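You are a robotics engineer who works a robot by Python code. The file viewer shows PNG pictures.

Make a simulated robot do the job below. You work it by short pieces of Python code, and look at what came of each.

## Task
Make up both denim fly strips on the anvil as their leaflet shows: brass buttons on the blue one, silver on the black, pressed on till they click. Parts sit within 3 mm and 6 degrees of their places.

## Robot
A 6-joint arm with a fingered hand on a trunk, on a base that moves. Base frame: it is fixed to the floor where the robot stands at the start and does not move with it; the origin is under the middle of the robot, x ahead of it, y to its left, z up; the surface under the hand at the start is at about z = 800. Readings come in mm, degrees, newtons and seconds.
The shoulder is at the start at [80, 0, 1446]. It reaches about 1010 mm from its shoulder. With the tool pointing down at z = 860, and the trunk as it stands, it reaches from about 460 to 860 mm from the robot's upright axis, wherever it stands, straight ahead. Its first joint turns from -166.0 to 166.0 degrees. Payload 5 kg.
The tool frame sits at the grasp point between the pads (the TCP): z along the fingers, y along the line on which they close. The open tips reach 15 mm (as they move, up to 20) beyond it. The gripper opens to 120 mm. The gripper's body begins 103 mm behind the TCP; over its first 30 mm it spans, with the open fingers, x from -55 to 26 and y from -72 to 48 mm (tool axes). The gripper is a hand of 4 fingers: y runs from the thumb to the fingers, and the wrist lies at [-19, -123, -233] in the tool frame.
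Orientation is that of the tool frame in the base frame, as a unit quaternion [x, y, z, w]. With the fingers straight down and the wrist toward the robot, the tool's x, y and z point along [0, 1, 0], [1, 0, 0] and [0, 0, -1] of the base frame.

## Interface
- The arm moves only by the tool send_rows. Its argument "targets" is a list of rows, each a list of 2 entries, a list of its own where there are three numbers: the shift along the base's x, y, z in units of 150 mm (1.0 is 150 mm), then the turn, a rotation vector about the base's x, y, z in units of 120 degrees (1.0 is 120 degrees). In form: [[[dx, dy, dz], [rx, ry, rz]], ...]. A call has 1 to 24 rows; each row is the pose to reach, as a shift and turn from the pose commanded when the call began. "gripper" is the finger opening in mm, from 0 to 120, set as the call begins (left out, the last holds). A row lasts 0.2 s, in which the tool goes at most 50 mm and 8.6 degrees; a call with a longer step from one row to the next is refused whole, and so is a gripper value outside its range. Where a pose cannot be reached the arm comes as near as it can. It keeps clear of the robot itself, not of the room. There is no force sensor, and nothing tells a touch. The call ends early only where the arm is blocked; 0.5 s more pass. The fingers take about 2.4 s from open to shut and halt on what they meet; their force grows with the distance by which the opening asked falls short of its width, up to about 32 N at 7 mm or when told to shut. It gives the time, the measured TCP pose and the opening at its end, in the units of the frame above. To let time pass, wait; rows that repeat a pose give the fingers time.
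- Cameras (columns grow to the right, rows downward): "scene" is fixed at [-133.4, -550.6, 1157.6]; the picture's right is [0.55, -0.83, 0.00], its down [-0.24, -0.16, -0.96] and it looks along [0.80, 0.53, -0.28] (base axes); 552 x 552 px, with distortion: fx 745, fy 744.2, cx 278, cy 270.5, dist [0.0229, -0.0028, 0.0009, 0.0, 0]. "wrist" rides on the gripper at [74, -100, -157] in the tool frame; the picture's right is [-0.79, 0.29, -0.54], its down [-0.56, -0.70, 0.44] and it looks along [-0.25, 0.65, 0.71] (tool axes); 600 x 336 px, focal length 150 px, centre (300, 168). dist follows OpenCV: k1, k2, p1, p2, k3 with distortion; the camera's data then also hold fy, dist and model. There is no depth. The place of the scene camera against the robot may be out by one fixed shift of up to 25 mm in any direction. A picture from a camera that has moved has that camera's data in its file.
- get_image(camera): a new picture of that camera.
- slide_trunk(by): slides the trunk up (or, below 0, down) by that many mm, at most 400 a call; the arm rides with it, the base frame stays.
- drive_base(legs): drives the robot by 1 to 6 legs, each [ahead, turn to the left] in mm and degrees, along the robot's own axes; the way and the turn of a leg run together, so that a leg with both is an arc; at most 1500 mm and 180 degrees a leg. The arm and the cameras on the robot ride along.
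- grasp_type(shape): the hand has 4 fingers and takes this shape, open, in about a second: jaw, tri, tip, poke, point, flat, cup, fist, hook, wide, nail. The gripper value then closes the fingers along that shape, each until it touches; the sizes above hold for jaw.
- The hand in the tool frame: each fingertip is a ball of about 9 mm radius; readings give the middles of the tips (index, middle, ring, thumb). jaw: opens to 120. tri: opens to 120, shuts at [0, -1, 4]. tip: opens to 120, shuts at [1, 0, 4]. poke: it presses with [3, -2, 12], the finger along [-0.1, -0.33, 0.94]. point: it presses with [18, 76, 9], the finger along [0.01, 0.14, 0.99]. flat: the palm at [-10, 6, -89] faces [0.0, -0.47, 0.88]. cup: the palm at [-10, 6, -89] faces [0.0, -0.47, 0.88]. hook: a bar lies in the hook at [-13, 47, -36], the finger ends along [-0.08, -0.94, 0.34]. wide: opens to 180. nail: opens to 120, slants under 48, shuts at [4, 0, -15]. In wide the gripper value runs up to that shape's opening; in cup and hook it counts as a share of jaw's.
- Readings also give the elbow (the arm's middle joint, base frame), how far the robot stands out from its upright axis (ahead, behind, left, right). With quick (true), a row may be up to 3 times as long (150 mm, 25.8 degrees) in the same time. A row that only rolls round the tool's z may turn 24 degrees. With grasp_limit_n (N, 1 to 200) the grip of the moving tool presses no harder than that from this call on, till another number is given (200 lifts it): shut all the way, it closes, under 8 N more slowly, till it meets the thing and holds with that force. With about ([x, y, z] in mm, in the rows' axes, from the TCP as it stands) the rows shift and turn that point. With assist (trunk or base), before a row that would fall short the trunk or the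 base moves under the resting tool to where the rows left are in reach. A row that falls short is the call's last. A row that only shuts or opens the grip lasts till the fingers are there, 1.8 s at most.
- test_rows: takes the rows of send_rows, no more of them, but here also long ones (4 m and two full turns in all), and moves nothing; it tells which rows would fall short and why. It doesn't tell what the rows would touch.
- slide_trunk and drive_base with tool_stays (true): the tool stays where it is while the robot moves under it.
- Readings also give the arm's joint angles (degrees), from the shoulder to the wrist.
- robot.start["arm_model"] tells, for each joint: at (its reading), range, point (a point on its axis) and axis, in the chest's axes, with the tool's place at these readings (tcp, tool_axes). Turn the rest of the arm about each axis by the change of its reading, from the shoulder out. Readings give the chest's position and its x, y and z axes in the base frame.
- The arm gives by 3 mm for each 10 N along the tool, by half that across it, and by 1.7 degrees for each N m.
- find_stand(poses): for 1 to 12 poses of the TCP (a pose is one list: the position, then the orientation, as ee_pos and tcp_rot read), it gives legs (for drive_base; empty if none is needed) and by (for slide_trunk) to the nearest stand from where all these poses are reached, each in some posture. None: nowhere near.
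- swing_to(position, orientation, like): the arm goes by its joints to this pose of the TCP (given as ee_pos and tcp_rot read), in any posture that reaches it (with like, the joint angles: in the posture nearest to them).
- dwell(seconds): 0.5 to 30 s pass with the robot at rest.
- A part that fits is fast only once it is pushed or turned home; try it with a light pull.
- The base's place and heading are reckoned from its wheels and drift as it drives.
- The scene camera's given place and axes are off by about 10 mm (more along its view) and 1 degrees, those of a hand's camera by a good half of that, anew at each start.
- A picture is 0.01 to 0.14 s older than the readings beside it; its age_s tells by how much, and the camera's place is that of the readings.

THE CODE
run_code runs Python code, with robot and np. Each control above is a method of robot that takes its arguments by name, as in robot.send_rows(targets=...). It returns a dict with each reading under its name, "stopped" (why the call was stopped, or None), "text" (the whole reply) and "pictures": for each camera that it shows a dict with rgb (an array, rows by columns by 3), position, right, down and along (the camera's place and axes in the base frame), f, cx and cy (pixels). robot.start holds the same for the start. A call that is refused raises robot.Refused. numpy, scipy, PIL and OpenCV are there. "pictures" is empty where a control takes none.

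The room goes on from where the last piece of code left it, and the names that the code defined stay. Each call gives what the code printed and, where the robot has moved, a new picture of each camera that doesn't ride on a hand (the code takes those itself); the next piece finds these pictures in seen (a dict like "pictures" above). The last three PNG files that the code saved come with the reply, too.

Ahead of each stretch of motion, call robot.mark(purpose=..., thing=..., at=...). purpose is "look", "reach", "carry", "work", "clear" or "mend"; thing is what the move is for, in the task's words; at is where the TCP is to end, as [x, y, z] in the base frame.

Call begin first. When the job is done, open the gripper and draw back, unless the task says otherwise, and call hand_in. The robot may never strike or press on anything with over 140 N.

Request:
begin()

```text
The code runs in /workdir/runs/start0.
time: 0.0
ee_pos: [501.1, -122.3, 1016.3]
tcp_rot: [0.708, 0.706, -0.001, 0.001]
width: 119.5
shape: jaw
fingertips: [[7.3, 67.5, 4.1], [-13.4, 69.5, 5.3], [-36.0, 69.4, -0.1], [0.1, -68.9, 1.9]]
joint angles: [25.5, 3.0, 0.0, 131.2, 15.2, -99.6, -18.3]
elbow: [135.7, -26.5, 1038.8]
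trunk travel left (down, up): [-725.0, 115.0]
robot x, y, heading: [-0.3, 2.5, 0.1]
stands out: [593.0, 296.0, 338.0, 338.0]
chest position: [-0.6, -0.7, 1445.8]
chest axes: [[1.0, 0.0, -0.0001], [0.0, 1.0, 0.0], [0.0001, 0.0, 1.0]]
at 0 s; pictures: scene
```

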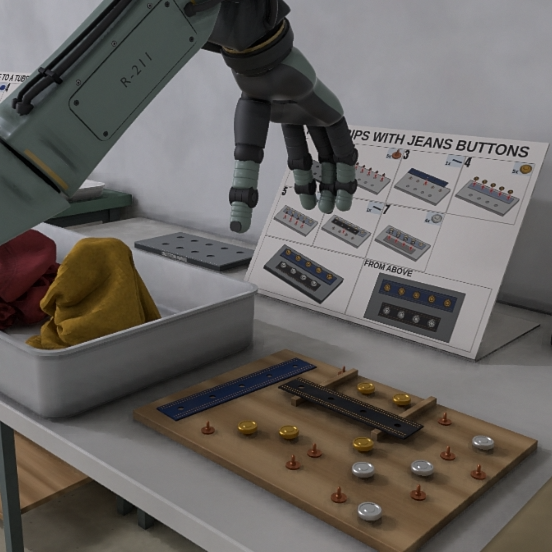

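```python
import numpy as np, cv2, json
from PIL import Image
print({k:(v if k not in('pictures',) else list(v.keys())) for k,v in robot.start.items()})
s=robot.get_image(camera='scene'); w=robot.get_image(camera='wrist')
S=s['pictures']['scene']; W=w['pictures']['wrist']
for P in (S,W): print({k:v for k,v in P.items() if k!='rgb'})
Image.fromarray(S['rgb']).resize((1656,1656),Image.LANCZOS).save('s.png')
Image.fromarray(W['rgb']).resize((1800,1008),Image.LANCZOS).save('w.png')
Image.fromarray(S['rgb'][110:370,230:552]).resize((1610,1300),Image.BICUBIC).save('l.png')
```

```text
{'stopped': None, 'text': 'time: 0.0\nee_pos: [501.1, -122.3, 1016.3]\ntcp_rot: [0.708, 0.706, -0.001, 0.001]\nwidth: 119.5\nshape: jaw\nfingertips: [[7.3, 67.5, 4.1], [-13.4, 69.5, 5.3], [-36.0, 69.4, -0.1], [0.1, -68.9, 1.9]]\njoint angles: [25.5, 3.0, 0.0, 131.2, 15.2, -99.6, -18.3]\nelbow: [135.7, -26.5, 1038.8]\ntrunk travel left (down, up): [-725.0, 115.0]\nrobot x, y, heading: [-0.3, 2.5, 0.1]\nstands out: [593.0, 296.0, 338.0, 338.0]\nchest position: [-0.6, -0.7, 1445.8]\nchest axes: [[1.0, 0.0, -0.0001], [0.0, 1.0, 0.0], [0.0001, 0.0, 1.0]]', 'time': 0.0, 'ee_pos': [501.1, -122.3, 1016.3], 'tcp_rot': [0.708, 0.706, -0.001, 0.001], 'width': 119.5, 'shape': 'jaw', 'fingertips': [[7.3, 67.5, 4.1], [-13.4, 69.5, 5.3], [-36.0, 69.4, -0.1], [0.1, -68.9, 1.9]], 'joint angles': [25.5, 3.0, 0.0, 131.2, 15.2, -99.6, -18.3], 'elbow': [135.7, -26.5, 1038.8], 'trunk travel left (down, up)': [-725.0, 115.0], 'robot x, y, heading': [-0.3, 2.5, 0.1], 'stands out': [593.0, 296.0, 338.0, 338.0], 'chest position': [-0.6, -0.7, 1445.8], 'chest axes': [[1.0, 0.0, -0.0001], [0.0, 1.0, 0.0], [0.0001, 0.0, 1.0]], 'pictures': ['scene', 'wrist'], 'arm_model': {'at': [25.51, 2.97, 0.0, 131.23, 15.23, -99.64, -18.25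], 'range': [[-164.0, 164.0], [-66.0, 124.0], [0.0, 0.0], [2.0, 147.0], [-164.0, 164.0], [-115.0, 115.0], [-172.0, 172.0]], 'point': [[79.9, 0.1, 105.1], [79.9, 0.1, 0.1], [85.6, -2.7, -121.9], [133.9, -25.7, -404.5], [228.6, -70.9, -356.4], [378.1, -142.3, -195.3], [420.2, -142.3, -251.2]], 'axis': [[0.0001, 0.0, -1.0], [-0.4307, -0.9025, 0.0], [0.0, 0.0, 0.0], [-0.4307, -0.9025, 0.0], [0.647, -0.3087, 0.6972], [-0.2503, -0.9497, -0.1883], [0.6017, -0.0003, -0.7987]], 'slides': [False, False, False, False, False, False, False], 'tcp': [501.0, -122.9, -428.3], 'tool_axes': [[0.0001, 1.0, -0.0002], [1.0, -0.0001, -0.0001], [-0.0001, -0.0002, -1.0]]}}
{'position': array([-133.4, -550.6, 1157.6]), 'right': array([ 0.5519, -0.8339,  0.    ]), 'down': array([-0.2359, -0.1561, -0.9591]), 'along': array([ 0.7998,  0.5293, -0.2829]), 'f': 745.0, 'cx': 278.0, 'cy': 270.5, 'fy': 744.2, 'dist': array([ 0.0229, -0.0028,  0.0009,  0.    ,  0.    ]), 'model': 'radial', 'age_s': 0.037}
{'position': array([ 402.1,  -49.5, 1174.5]), 'right': array([ 0.2872, -0.7887,  0.5437]), 'down': array([-0.701 , -0.5599, -0.4419]), 'along': array([ 0.6528, -0.2542, -0.7136]), 'f': 150.5, 'cx': 300.0, 'cy': 168.0, 'age_s': 0.031}
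at 0 s; pictures: s.png, w.png, l.png
```

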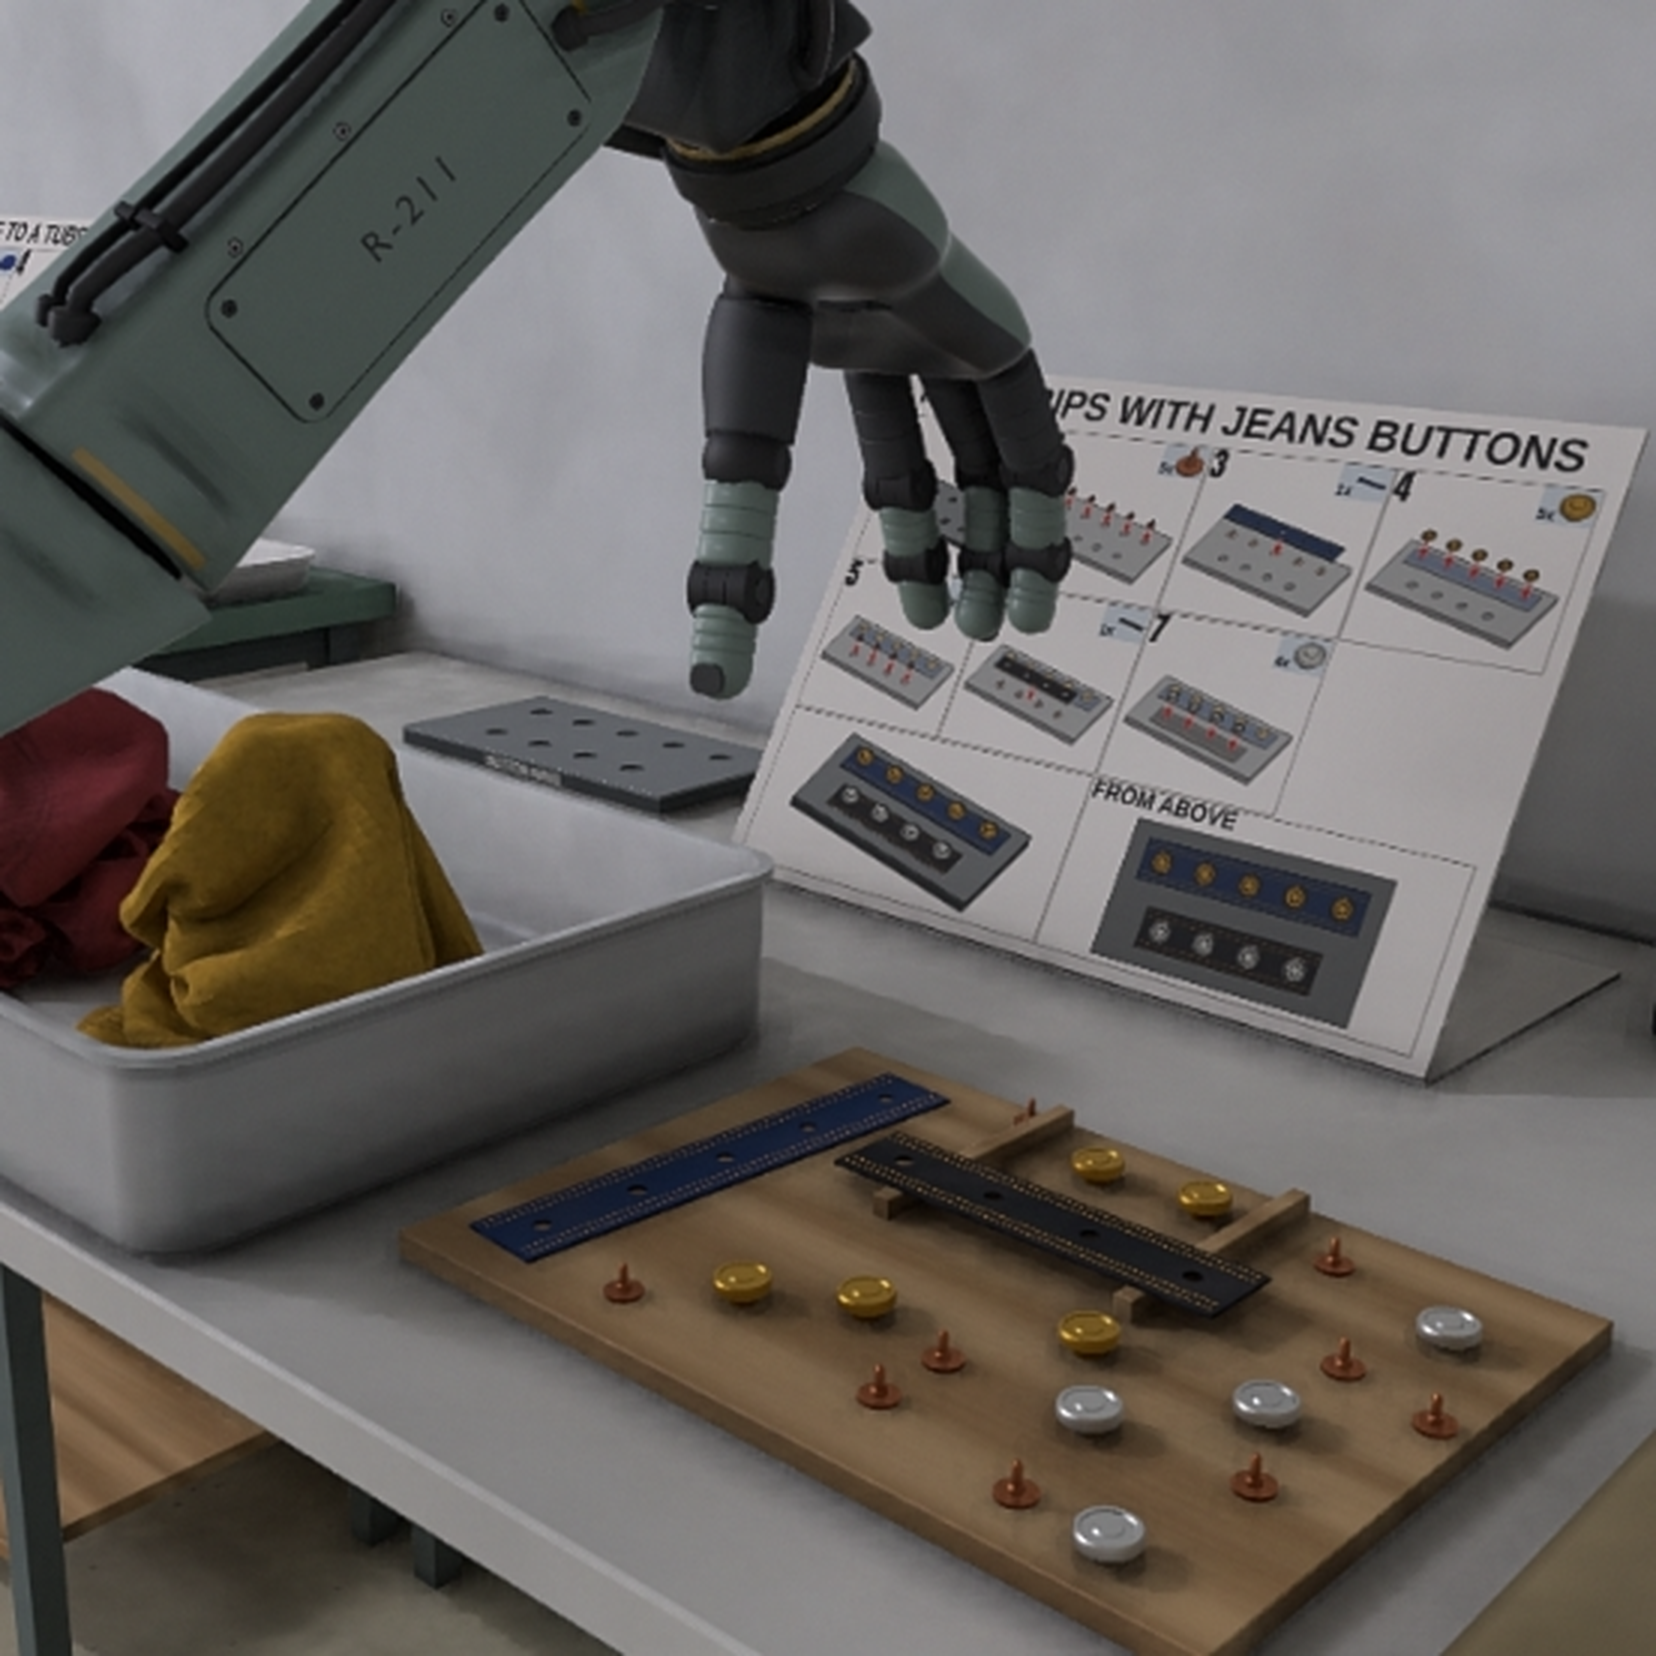

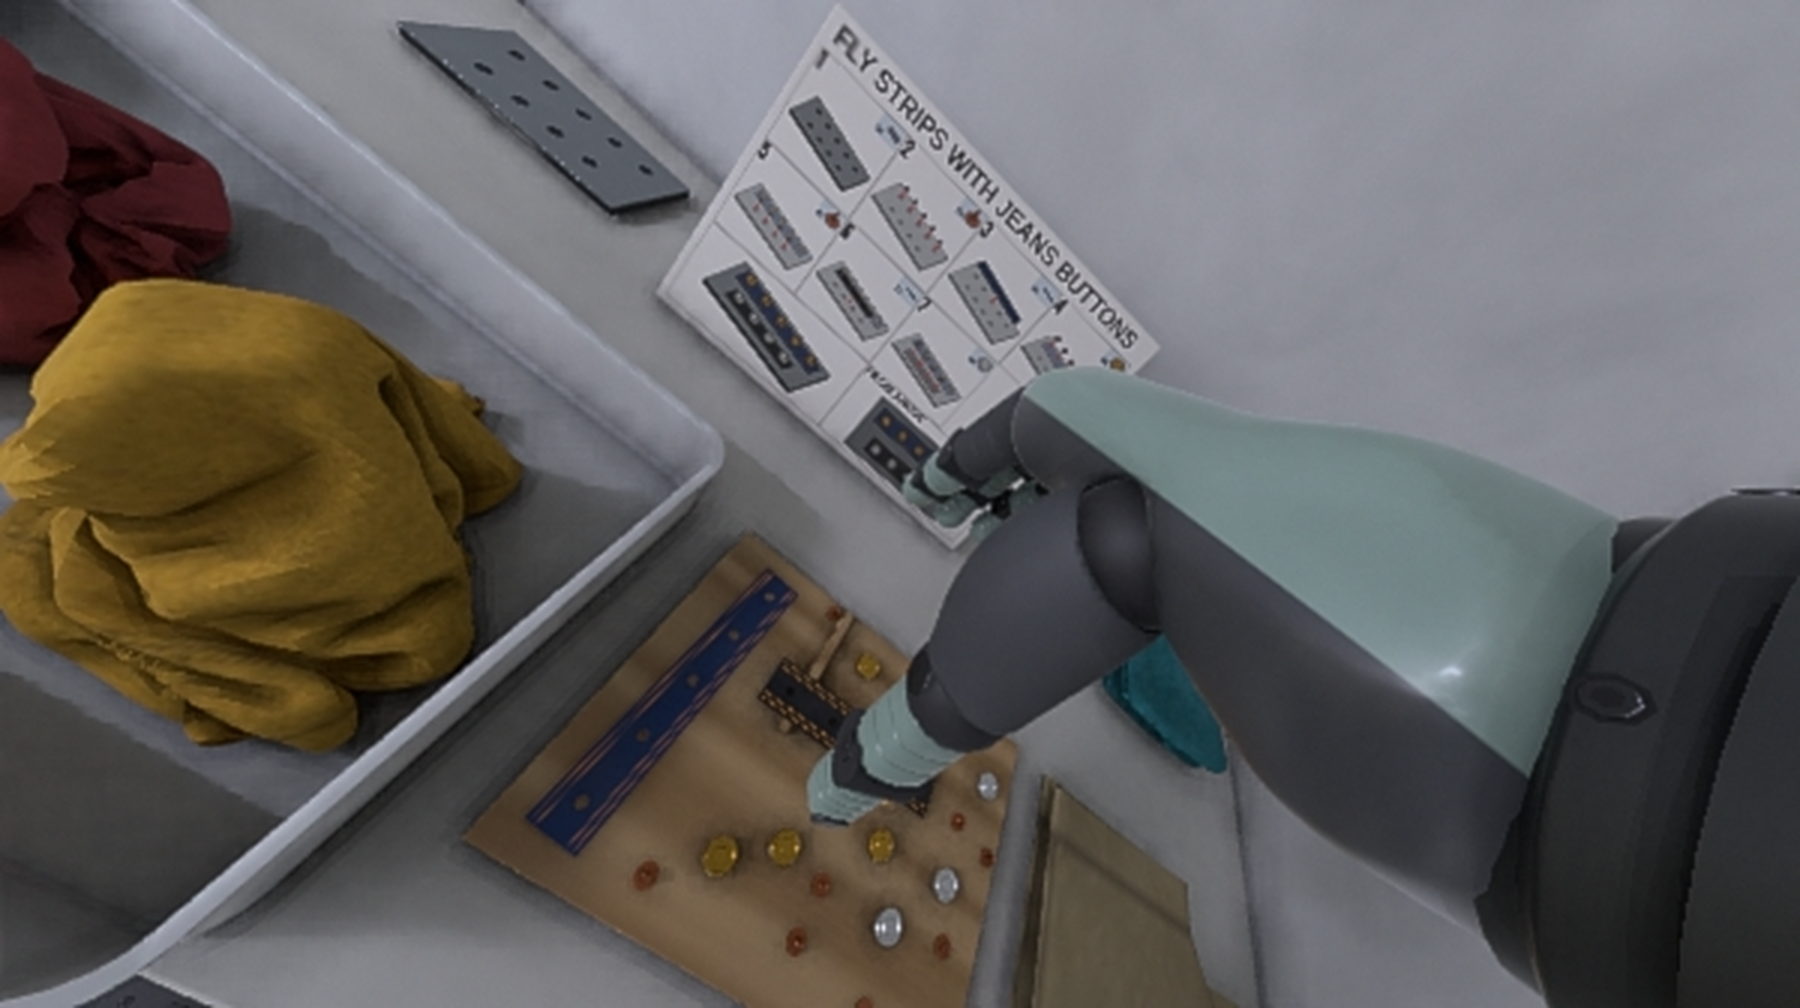

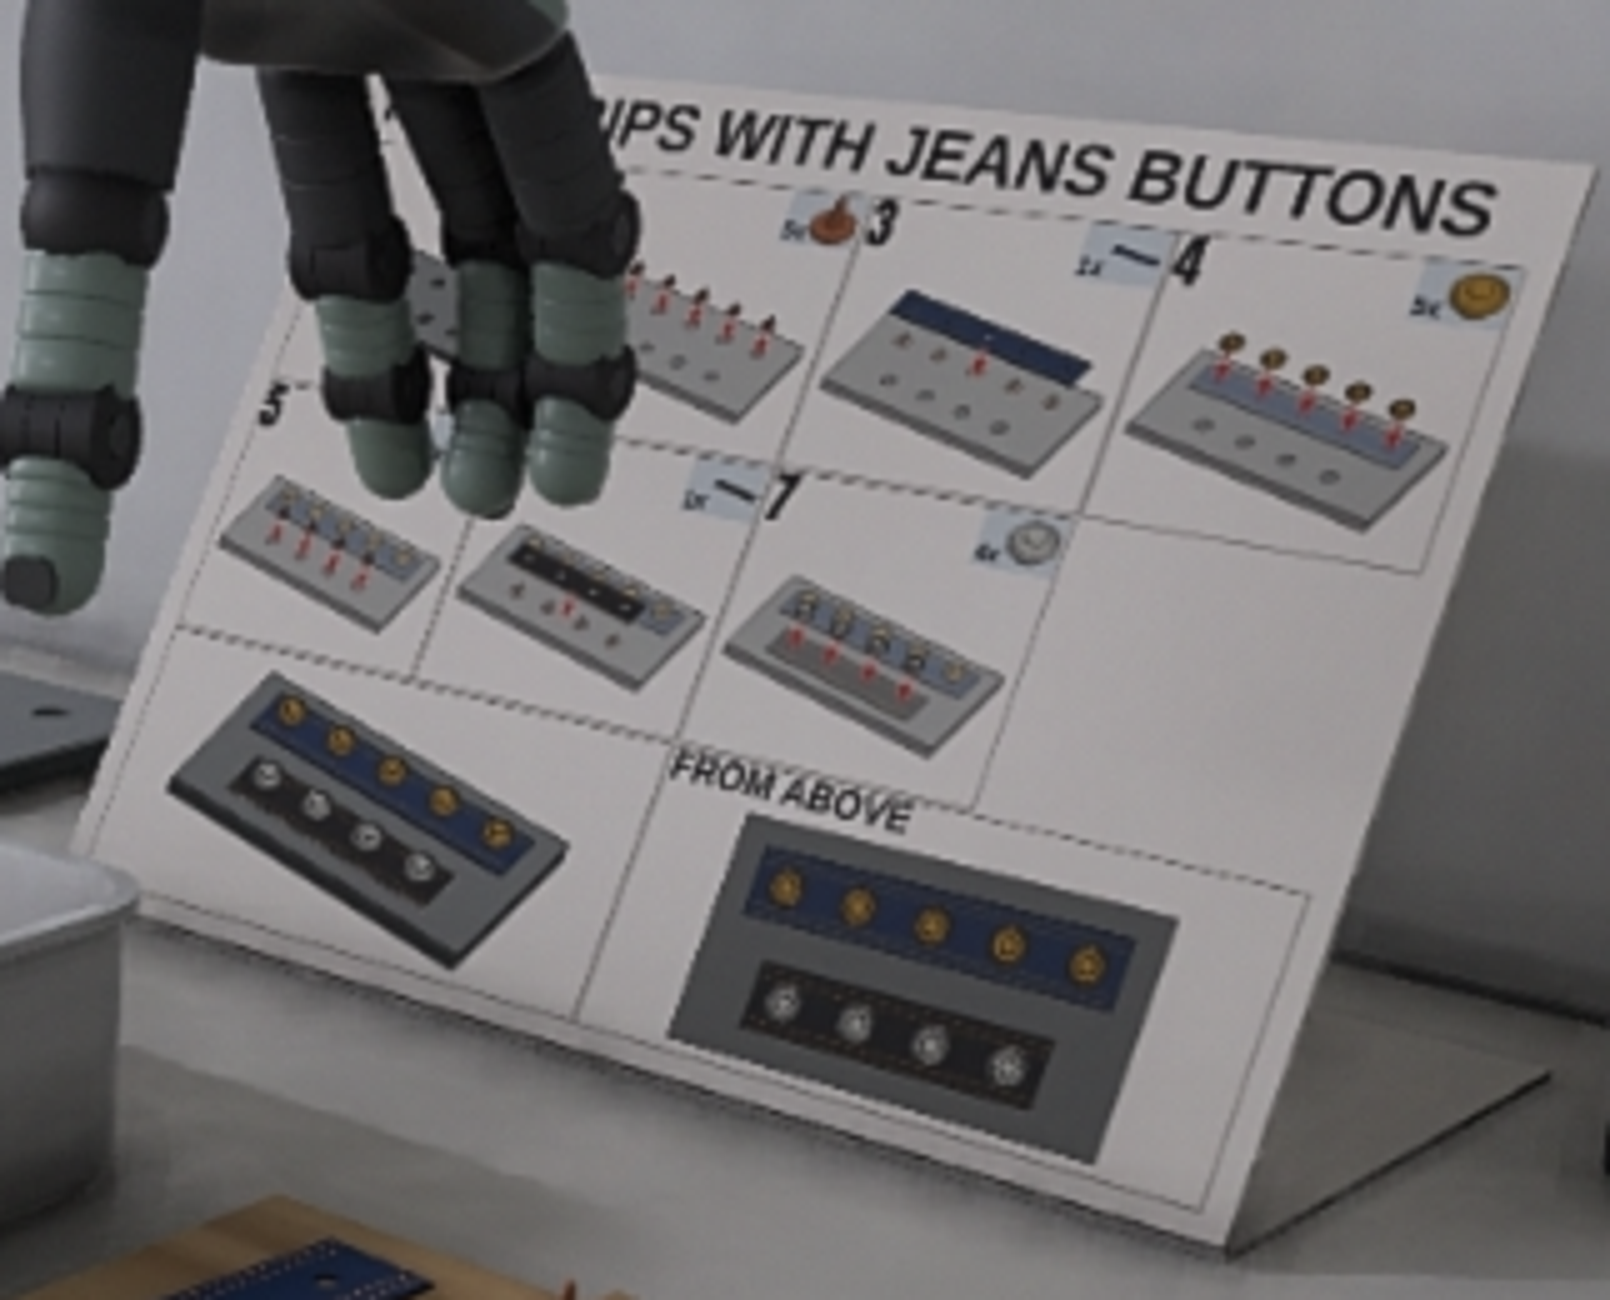

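```python
from scipy.spatial.transform import Rotation as Rot
def ray(P,u,v):
    if 'dist' in P:
        K=np.array([[P['f'],0,P['cx']],[0,P.get('fy',P['f']),P['cy']],[0,0,1]])
        x,y=cv2.undistortPoints(np.array([[[u,v]]],float),K,np.array(P['dist']))[0,0]
    else: x=(u-P['cx'])/P['f']; y=(v-P['cy'])/P['f']
    d=x*P['right']+y*P['down']+P['along']; return d/np.linalg.norm(d)
def onz(P,u,v,z):
    d=ray(P,u,v); return P['position']+d*(z-P['position'][2])/d[2]
def tri(obs):
    A=np.zeros((3,3));b=np.zeros(3)
    for P,u,v in obs:
        d=ray(P,u,v);M=np.eye(3)-np.outer(d,d);A+=M;b+=M@P['position']
    X=np.linalg.solve(A,b)
    return X,[round(float(np.linalg.norm(np.cross(X-P['position'],ray(P,u,v)))),1) for P,u,v in obs]
pairs={'anv_fl':((403,730),(399,27)),'anv_fr':((660,798),(613,208)),'board_fl':((400,1230),(465,838)),'board_bl':((858,1047),(752,532)),
'tack1':((625,1290),(647,876)),'brass1':((743,1277),(720,856)),'silv':((1108,1530),(888,927)),'silv2':((1090,1405),(888,927)),'leaf_tr':((1648,430),(1160,348)),'leaf_br':((1426,1078),(953,548)),'bh1':((542,1225),(582,803)),'bh5':((885,1099),(769,597))}
for k,(a,b) in pairs.items():
    print(k,*tri([(S,a[0]/3,a[1]/3),(W,b[0]/3,b[1]/3)]))
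print(onz(S,733/3,845/3,790),onz(W,657/3,293/3,790), onz(W,838/3,5/3,990))
Image.fromarray(S['rgb'][340:552,120:552]).resize((1728,848),Image.BICUBIC).save('a.png')
Image.fromarray(S['rgb'][215:295,120:280]).resize((1600,800),Image.BICUBIC).save('b.png')
Image.fromarray(W['rgb'][0:190,210:400]).resize((1330,1330),Image.BICUBIC).save('c.png')
```

```text
anv_fl [880.59571691 471.68879665 799.60914298] [12.8, 12.8]
anv_fr [884.03847021 258.76827192 782.0233464 ] [8.7, 8.7]
board_fl [370.58803957 -30.53241359 796.88752098] [4.2, 4.2]
board_bl [620.55540809 -63.01281506 786.15668443] [1.0, 1.0]
tack1 [ 380.09679406 -125.71829524  797.24567256] [2.1, 2.1]
brass1 [ 400.50221301 -160.07469311  803.04671838] [1.2, 1.2]
silv [ 392.67424923 -307.98626473  772.86571847] [8.6, 8.6]
silv2 [ 396.7766795  -292.97325193  803.90406007] [2.6, 2.6]
leaf_tr [ 914.09267946 -297.37333731 1046.02705249] [8.7, 8.7]
leaf_br [ 749.55564823 -274.17141684  779.58807315] [4.4, 4.4]
bh1 [400.56848192 -70.78842115 796.84604441] [3.2, 3.2]
bh5 [ 572.93986415 -106.59911524  789.79789345] [1.2, 1.2]
[820.34877968 147.58265616 790.        ] [799.15723705 158.17755393 790.        ] [1256.15543397  241.46398007  990.        ]
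at 0 s; pictures: a.png, b.png, c.png
```

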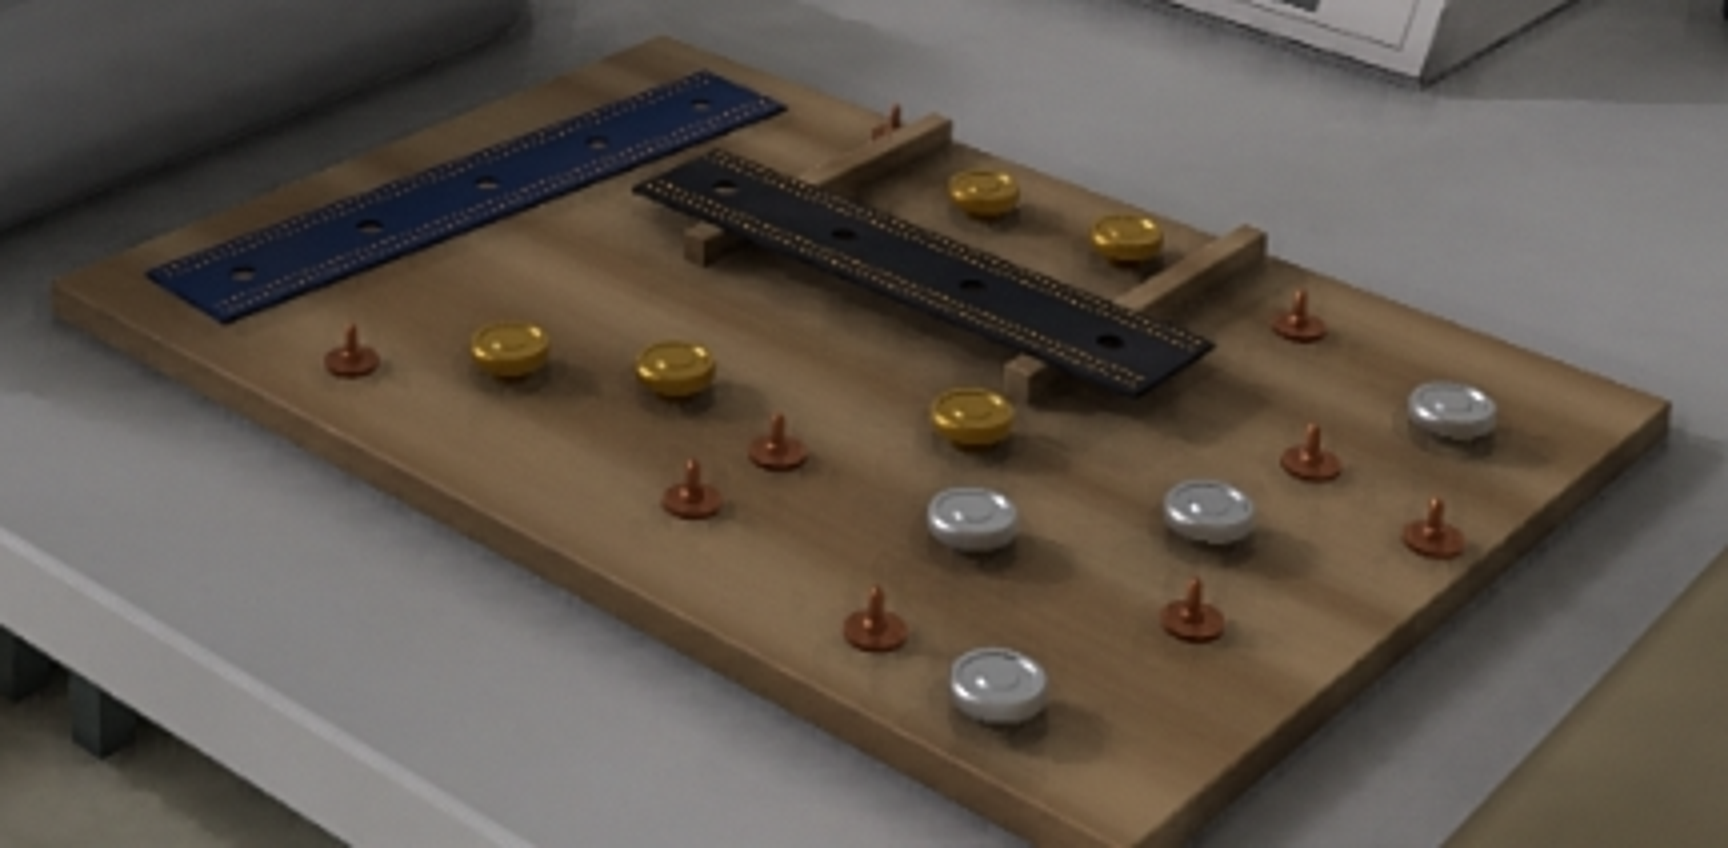

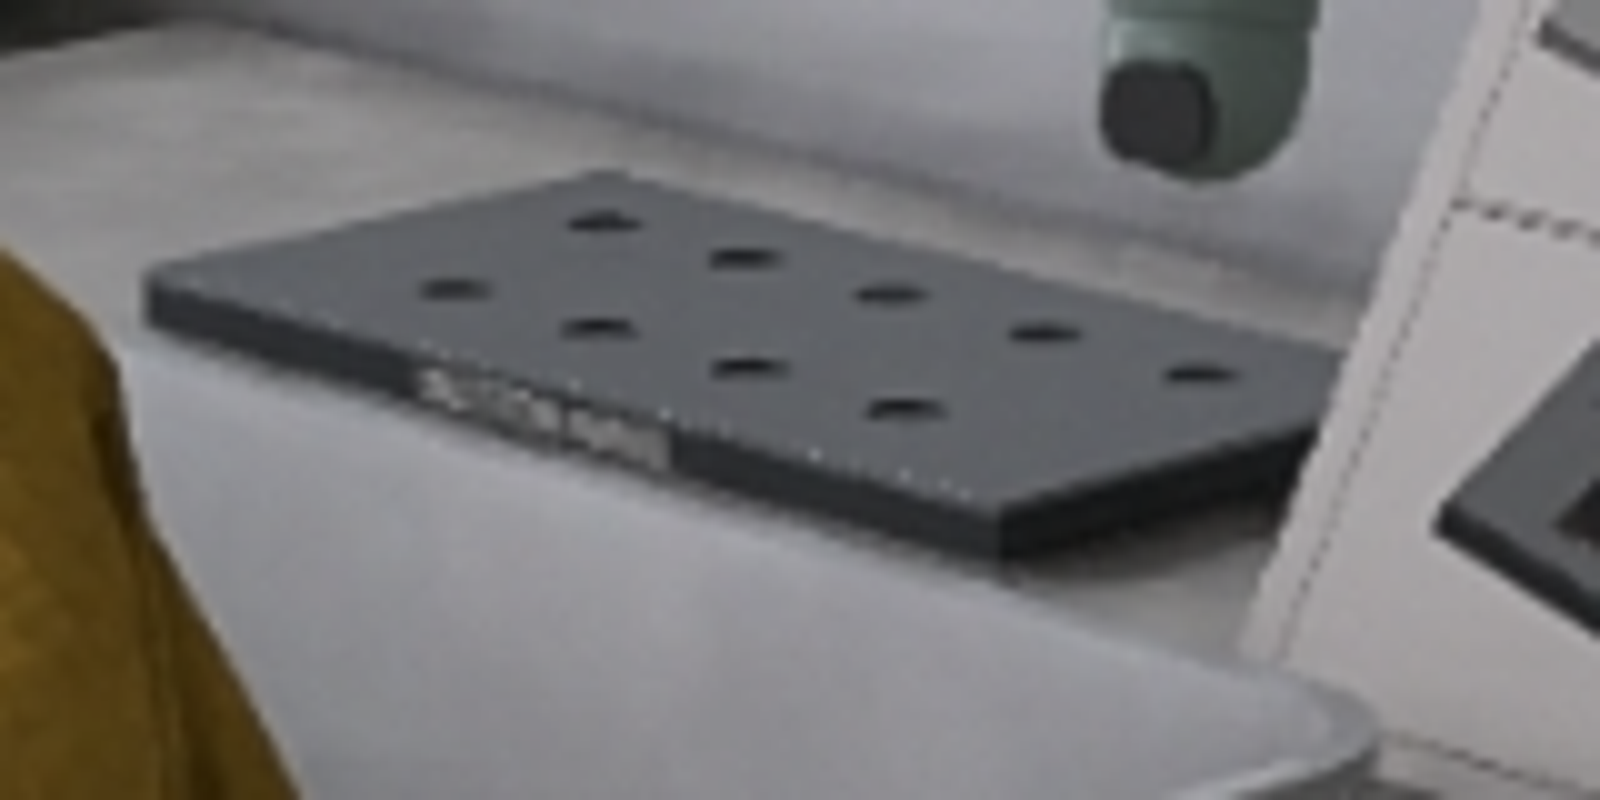

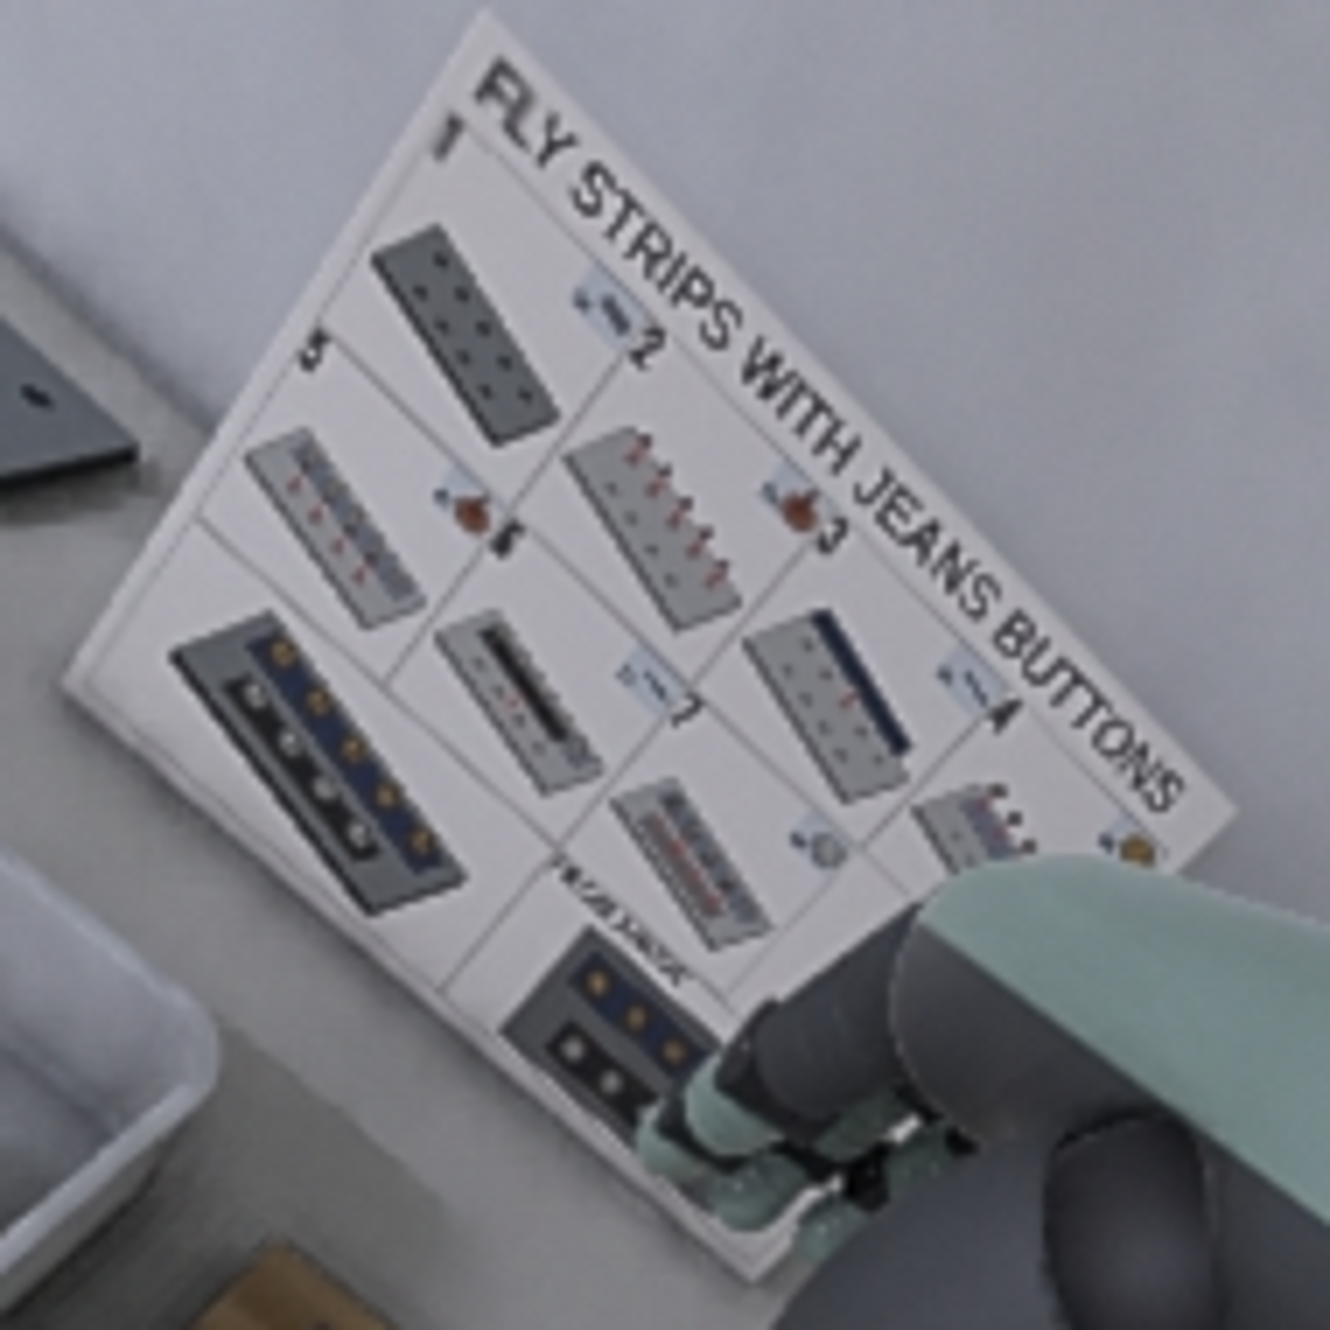

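```python
np.set_printoptions(precision=1,suppress=True,linewidth=160)
for n,(u,v,z) in {'edge1':(0,1178,783),'edge2':(760,1656,783),'farcorner':(415,652,783),'left':(200,680,783),'back':(700,722,783),'back2':(1600,925,783),'leg1':(372,1540,0),'leg2':(435,1585,0),
 'tubfront_bot':(140,1255,783),'tubback_bot':(757,1040,783),'tubfront_top':(130,1060,880),'tubback_top':(770,865,880),'board_br':(1612,1322,795),'leafbl':(733,845,783),'cardb':(1440,1656,783),'cardb2':(1656,1430,783)}.items():
    print(n,onz(S,u/3,v/3,z))
print('tub corner',tri([(S,770/3,865/3),(W,720/3,450/3)]))
print('cloth top',tri([(S,300/3,715/3),(W,150/3,400/3)]))
print('leaf tl',tri([(S,915/3,372/3),(W,838/3,5/3)]))
for u,v in [(605,220),(745,257),(890,294),(1045,333),(1200,374),(455,289),(598,327),(750,367),(905,409)]:
    print(onz(S,120+u/10,215+v/10,793))
q=[0.7071,0.7071,0,0]
print(robot.find_stand(poses=[[980,440,830]+q,[980,280,830]+q]))
print(robot.find_stand(poses=[[980,440,830]+q,[980,280,830]+q,[380,-125,820]+q,[560,-370,820]+q,[390,-350,820]+q]))
Image.fromarray(S['rgb'][380:552,0:260]).resize((1560,1032),Image.BICUBIC).point(lambda x:min(255,x*2)).save('a.png')
Image.fromarray(S['rgb'][60:260,0:200]).resize((1200,1200),Image.BICUBIC).save('b.png')
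```

```text
edge1 [340.5 142.9 783. ]
edge2 [ 269.5 -261.   783. ]
farcorner [1112.8  666.6  783. ]
left [954.2 730.9 783. ]
back [1056.   346.7  783. ]
back2 [ 970.3 -283.4  783. ]
leg1 [1053.4  715.6    0. ]
leg2 [1036.6  625.9    0. ]
tubfront_bot [328.1  48.9 783. ]
tubback_bot [610.5 -17.7 783. ]
tubfront_top [294.7   1.3 880. ]
tubback_top [573. -52. 880.]
board_br [ 544.9 -402.5  795. ]
leafbl [838.5 160.9 783. ]
cardb [ 367.2 -407.6  783. ]
cardb2 [ 508.1 -426.5  783. ]
tub corner (array([632.4,  -5.6, 854.4]), [3.9, 3.9])
cloth top (array([459.8, 111.9, 949.3]), [14.7, 14.7])
leaf tl (array([1053. ,  173.5, 1031.2]), [2.8, 2.8])
[989.4 431.  793. ]
[981.2 387.4 793. ]
[973.8 344.6 793. ]
[966.6 300.9 793. ]
[958.5 257.9 793. ]
[929.7 418.4 793. ]
[922.7 375.5 793. ]
[915.7 331.9 793. ]
[908.2 288.7 793. ]
{'stopped': None, 'text': 'legs: [[0.0, 36.9], [375.0, 0.0], [0.0, -36.9]]\nby: -100.0', 'legs': [[0.0, 36.9], [375.0, 0.0], [0.0, -36.9]], 'by': -100.0, 'pictures': {}}
{'stopped': None, 'text': 'legs: [[0.0, 14.0], [309.2, 0.0], [0.0, -14.0]]\nby: 0.0', 'legs': [[0.0, 14.0], [309.2, 0.0], [0.0, -14.0]], 'by': 0.0, 'pictures': {}}
at 0 s; pictures: scene, a.png, b.png
```

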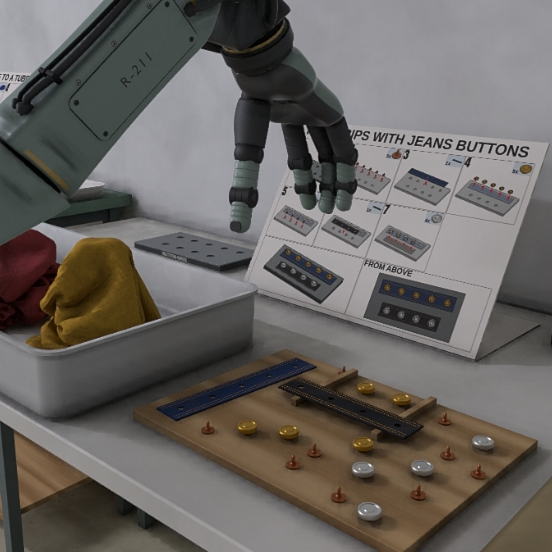

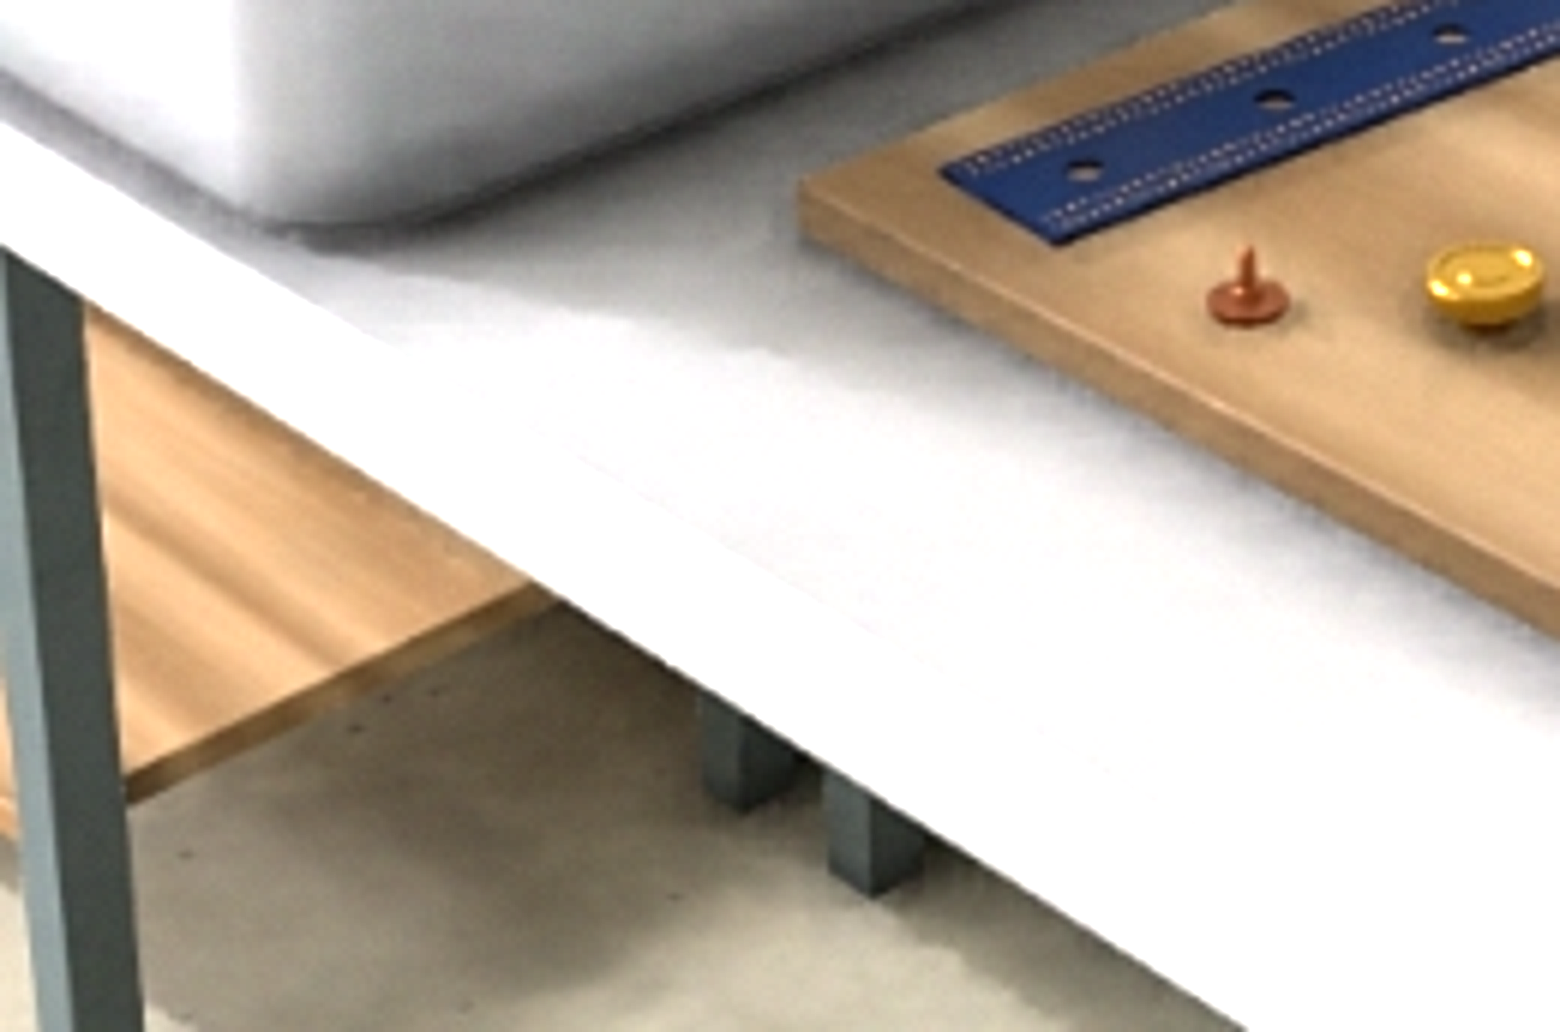

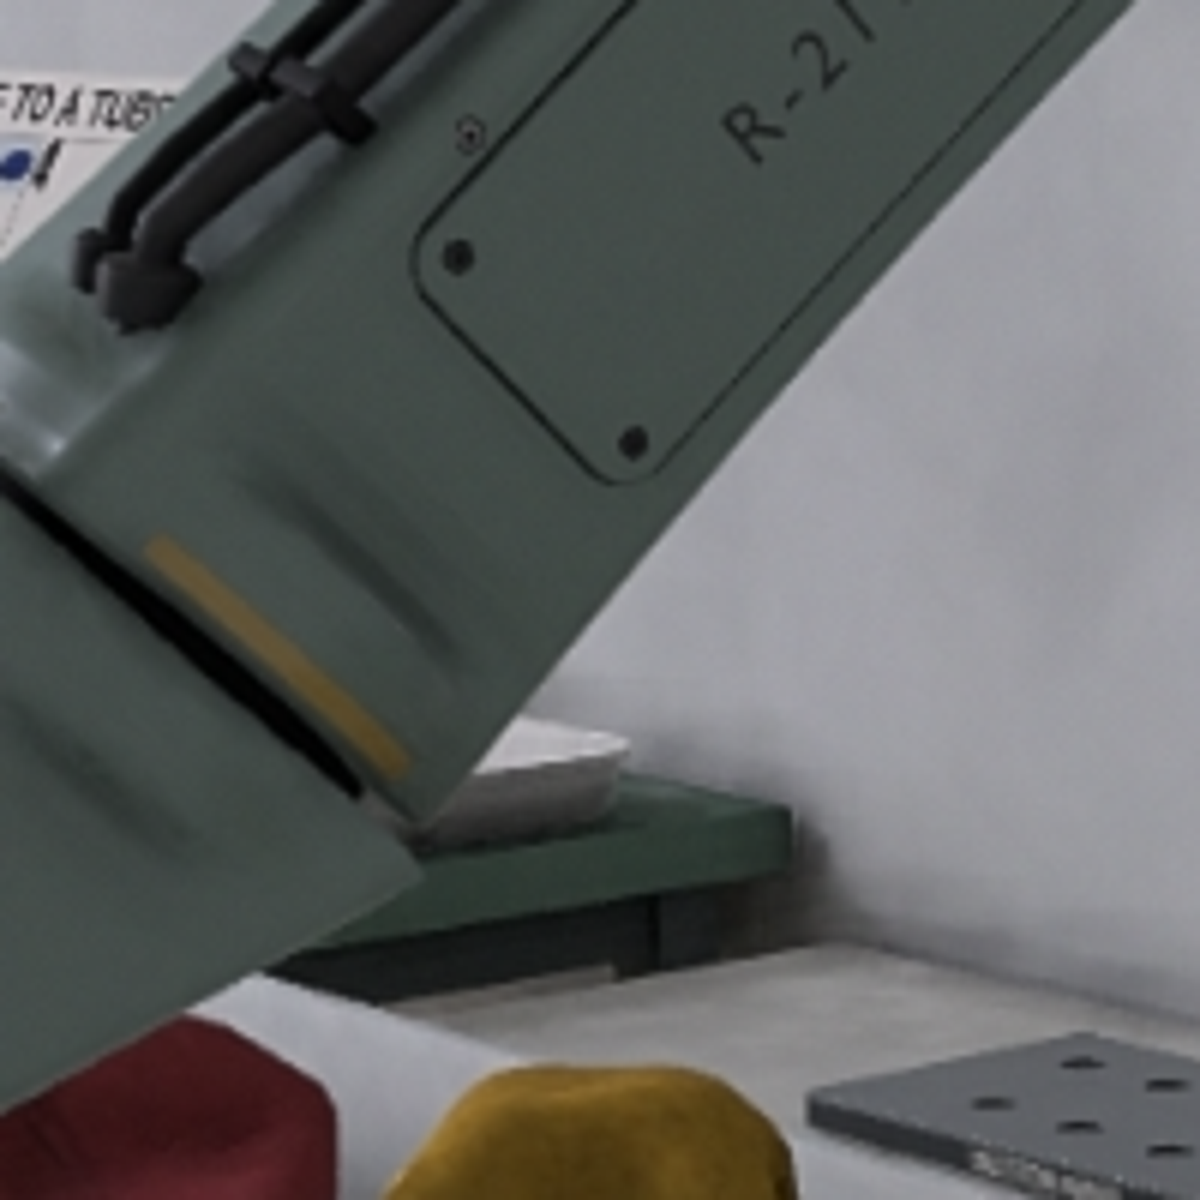

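```python
from scipy.optimize import least_squares
AM=robot.start['arm_model']
q0=np.array(AM['at']);JP=np.array(AM['point']);JA=np.array(AM['axis']);RNG=np.array(AM['range'])
T0=np.eye(4);T0[:3,:3]=np.array(AM['tool_axes']).T;T0[:3,3]=AM['tcp']
act=[0,1,3,4,5,6]
def fk(q):
    T=np.eye(4);pts=[]
    for i in range(7):
        pts.append(T[:3,:3]@JP[i]+T[:3,3])
        if i==2: continue
        R=Rot.from_rotvec(JA[i]/np.linalg.norm(JA[i])*np.radians(q[i]-q0[i])).as_matrix()
        E=np.eye(4);E[:3,:3]=R;E[:3,3]=JP[i]-R@JP[i];T=T@E
    return T@T0,np.array(pts)
R0=np.array([[0,1,0],[1,0,0],[0,0,-1.]]).T
def Ryaw(a,pitch=0,roll=0): return Rot.from_euler('z',a,degrees=True).as_matrix()@R0@Rot.from_euler('xy',[pitch,roll],degrees=True).as_matrix()
def ik(p,R,base=(0,0,0),cz=1446,qi=None):
    Rb=Rot.from_euler('z',base[2],degrees=True).as_matrix();c=np.array([base[0],base[1],cz])
    pl=Rb.T@(np.array(p)-c);Rl=Rb.T@R
    def f(x):
        q=np.zeros(7);q[act]=x;T,_=fk(q)
        return np.r_[T[:3,3]-pl,200*Rot.from_matrix(T[:3,:3]@Rl.T).as_rotvec()]
    x0=(q0 if qi is None else np.array(qi))[act]
    r=least_squares(f,np.clip(x0,RNG[act,0]+.1,RNG[act,1]-.1),bounds=(RNG[act,0],RNG[act,1]))
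    q=np.zeros(7);q[act]=r.x
    return q,np.linalg.norm(r.fun),fk(q)[1]@Rb.T+c
nv=np.array([.985,-.171]);tv=np.array([.171,.985])
for n,t,h,cz in [(0,350,0,1150),(100,300,-10,1250),(150,250,-10,1300),(150,300,-10,1300),(200,250,-10,1400)]:
    b=n*nv+t*tv; print('stand',n,t,b,cz)
    for p,y in [([989,431,800],-10),([989,431,800],15),([908,289,800],-10),([380,-125,800],-60),([485,-88,800],-100),([545,-370,800],-50),([530,-230,800],-10),([380,-125,950],-60)]:
        q,e,pts=ik(p,Ryaw(y),(b[0],b[1],h),cz); print('  ',p,y,q,round(e,1),pts[3])
print(onz(W,50,325,783),onz(W,60,333,300),onz(W,240,335,783))
Image.fromarray(W['rgb'][236:336,0:200]).resize((1600,800),Image.BICUBIC).point(lambda x:min(255,x*1.6)).save('a.png')
```

```text
stand 0 350 [ 59.9 344.8] 1150
   [989, 431, 800] -10 [ -7.   66.3   0.   32.1 -11.4 -63.1  18.9] 0.0 [ 525.2  391.8 1021.7]
   [989, 431, 800] 15 [ -2.8  69.2   0.   25.7   8.6 -58.9 -14.3] 0.0 [ 533.8  363.9 1042.1]
   [908, 289, 800] -10 [  4.8  48.    0.   70.3  -3.2 -81.4   4.7] 0.0 [467.  317.6 906.3]
   [380, -125, 800] -60 [  66.5   20.     0.   124.     4.1 -107.1   -4. ] 0.0 [209.7 183.7 780.8]
   [485, -88, 800] -100 [  41.6   26.     0.   113.2  -34.  -113.5   37.4] 0.0 [299.2 203.3 801.1]
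   [545, -370, 800] -50 [ 63.8  58.9   0.   47.6   8.8 -70.6 -14. ] 0.0 [302.5  13.9 973.3]
   [530, -230, 800] -10 [ 65.1  45.8   0.   74.7  29.8 -96.2 -45.3] 0.0 [274.   55.7 893.9]
   [380, -125, 950] -60 [  67.9   31.1    0.   131.8    7.5 -115.    -1.8] 46.1 [231.4 119.5 821.3]
stand 100 300 [149.8 278.4] 1250
   [989, 431, 800] -10 [-24.9  45.7   0.   57.5 -15.7 -69.5  25.9] 0.0 [536.2 346.2 993.3]
   [989, 431, 800] 15 [-20.2  45.5   0.   57.9   3.2 -66.5  -5.1] 0.0 [541.  320.6 992.2]
   [908, 289, 800] -10 [-12.8  29.6   0.   87.1  -7.7 -80.4  11.5] 0.0 [462.9 275.8 915.1]
   [380, -125, 800] -60 [ 66.   -2.9   0.  133.4   9.6 -94.5 -12.1] 0.0 [233.  246.7 841.5]
   [485, -88, 800] -100 [  31.4    2.8    0.   126.9  -32.2 -105.6   43. ] 0.0 [272.7 225.6 845.4]
   [545, -370, 800] -50 [ 58.1  35.3   0.   77.   11.  -76.9 -17.1] 0.0 [328.2  17.1 940.2]
   [530, -230, 800] -10 [ 60.2  25.3   0.   94.4  31.8 -97.8 -49.6] 0.0 [299.2  68.1 898.4]
   [380, -125, 950] -60 [  66.9   11.     0.   146.3   12.4 -115.    -7.1] 24.7 [254.6 151.9 857.8]
stand 150 250 [190.5 220.6] 1300
   [989, 431, 800] -10 [-30.8  40.8   0.   58.4 -19.5 -67.5  33.2] 0.0 [ 545.2  311.8 1017.1]
   [989, 431, 800] 15 [-26.   39.5   0.   60.7  -0.7 -63.2   1.1] 0.0 [ 547.2  286.4 1010.8]
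   [908, 289, 800] -10 [-19.3  22.6   0.   89.8 -11.8 -77.3  18.3] 0.0 [459.  237.9 939.1]
   [380, -125, 800] -60 [ 72.1 -16.3   0.  136.   13.1 -84.9 -19.2] 0.0 [258.6 283.2 898.4]
   [485, -88, 800] -100 [ 28.  -10.4   0.  131.1 -32.6 -99.5  50.3] 0.0 [241.4 228.5 892.6]
   [545, -370, 800] -50 [ 59.8  23.5   0.   88.4  12.1 -76.9 -18.8] 0.0 [337.4  21.2 942.1]
   [530, -230, 800] -10 [ 62.6  13.8   0.  103.   32.5 -96.5 -52.8] 0.0 [309.6  78.2 914. ]
   [380, -125, 950] -60 [  74.5    2.3    0.   147.    18.8 -115.   -11.8] 25.3 [274.5 151.9 894.8]
stand 150 300 [199.1 269.9] 1300
   [989, 431, 800] -10 [-26.8  36.4   0.   66.3 -16.8 -69.7  28. ] 0.0 [539.1 334.9 995.5]
   [989, 431, 800] 15 [-21.8  36.    0.   67.2   2.1 -66.2  -3.4] 0.0 [542.7 311.2 993.4]
   [908, 289, 800] -10 [-14.   20.7   0.   92.9  -8.6 -77.5  13.1] 0.0 [457.3 268.5 932.8]
   [380, -125, 800] -60 [ 75.2  -9.1   0.  130.   14.9 -86.7 -21.5] 0.0 [275.5 282.2 891.9]
   [485, -88, 800] -100 [ 36.3  -6.5   0.  127.5 -29.2 -96.1  44. ] 0.0 [272.4 261.7 891.2]
   [545, -370, 800] -50 [ 62.3  29.8   0.   78.   13.8 -73.4 -22.2] 0.0 [349.3  31.3 966. ]
   [530, -230, 800] -10 [ 65.2  19.8   0.   94.2  33.3 -95.4 -56.4] 0.0 [322.3  87.6 930.1]
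   [380, -125, 950] -60 [  75.3    6.5    0.   144.7   16.7 -115.   -13.2] 3.9 [284.6 172.  899.9]
stand 200 250 [239.8 212.1] 1400
   [989, 431, 800] -10 [-33.3  33.3   0.   55.1 -22.8 -58.3  40.1] 0.0 [ 553.5  299.4 1081. ]
   [989, 431, 800] 15 [-28.1  31.6   0.   58.1  -2.4 -52.8   3.9] 0.0 [ 552.5  274.8 1073.5]
   [908, 289, 800] -10 [-21.3  13.5   0.   86.3 -13.9 -65.4  23.2] 0.0 [ 448.7  224.3 1013.3]
   [380, -125, 800] -60 [ 84.2 -21.6   0.  122.4  21.1 -70.2 -36. ] 0.0 [ 326.8  311.9 1007.3]
   [485, -88, 800] -100 [ 33.8 -20.6   0.  121.7 -30.5 -80.   55.9] 0.0 [ 241.1  272.4 1005.4]
   [545, -370, 800] -50 [ 64.7  18.    0.   79.9  16.2 -64.4 -27.4] 0.0 [ 361.2   41.6 1024.7]
   [530, -230, 800] -10 [ 68.4   7.9   0.   93.8  34.1 -86.8 -65.8] 0.0 [ 337.3  105.9 1002.1]
   [380, -125, 950] -60 [ 84.2 -13.7   0.  143.5  20.  -97.4 -25.8] 0.0 [322.8 256.9 995.3]
[297.4  39.4 783. ] [159.1 115.5 300. ] [ 336.1 -204.1  783. ]
at 0 s; pictures: a.png
```

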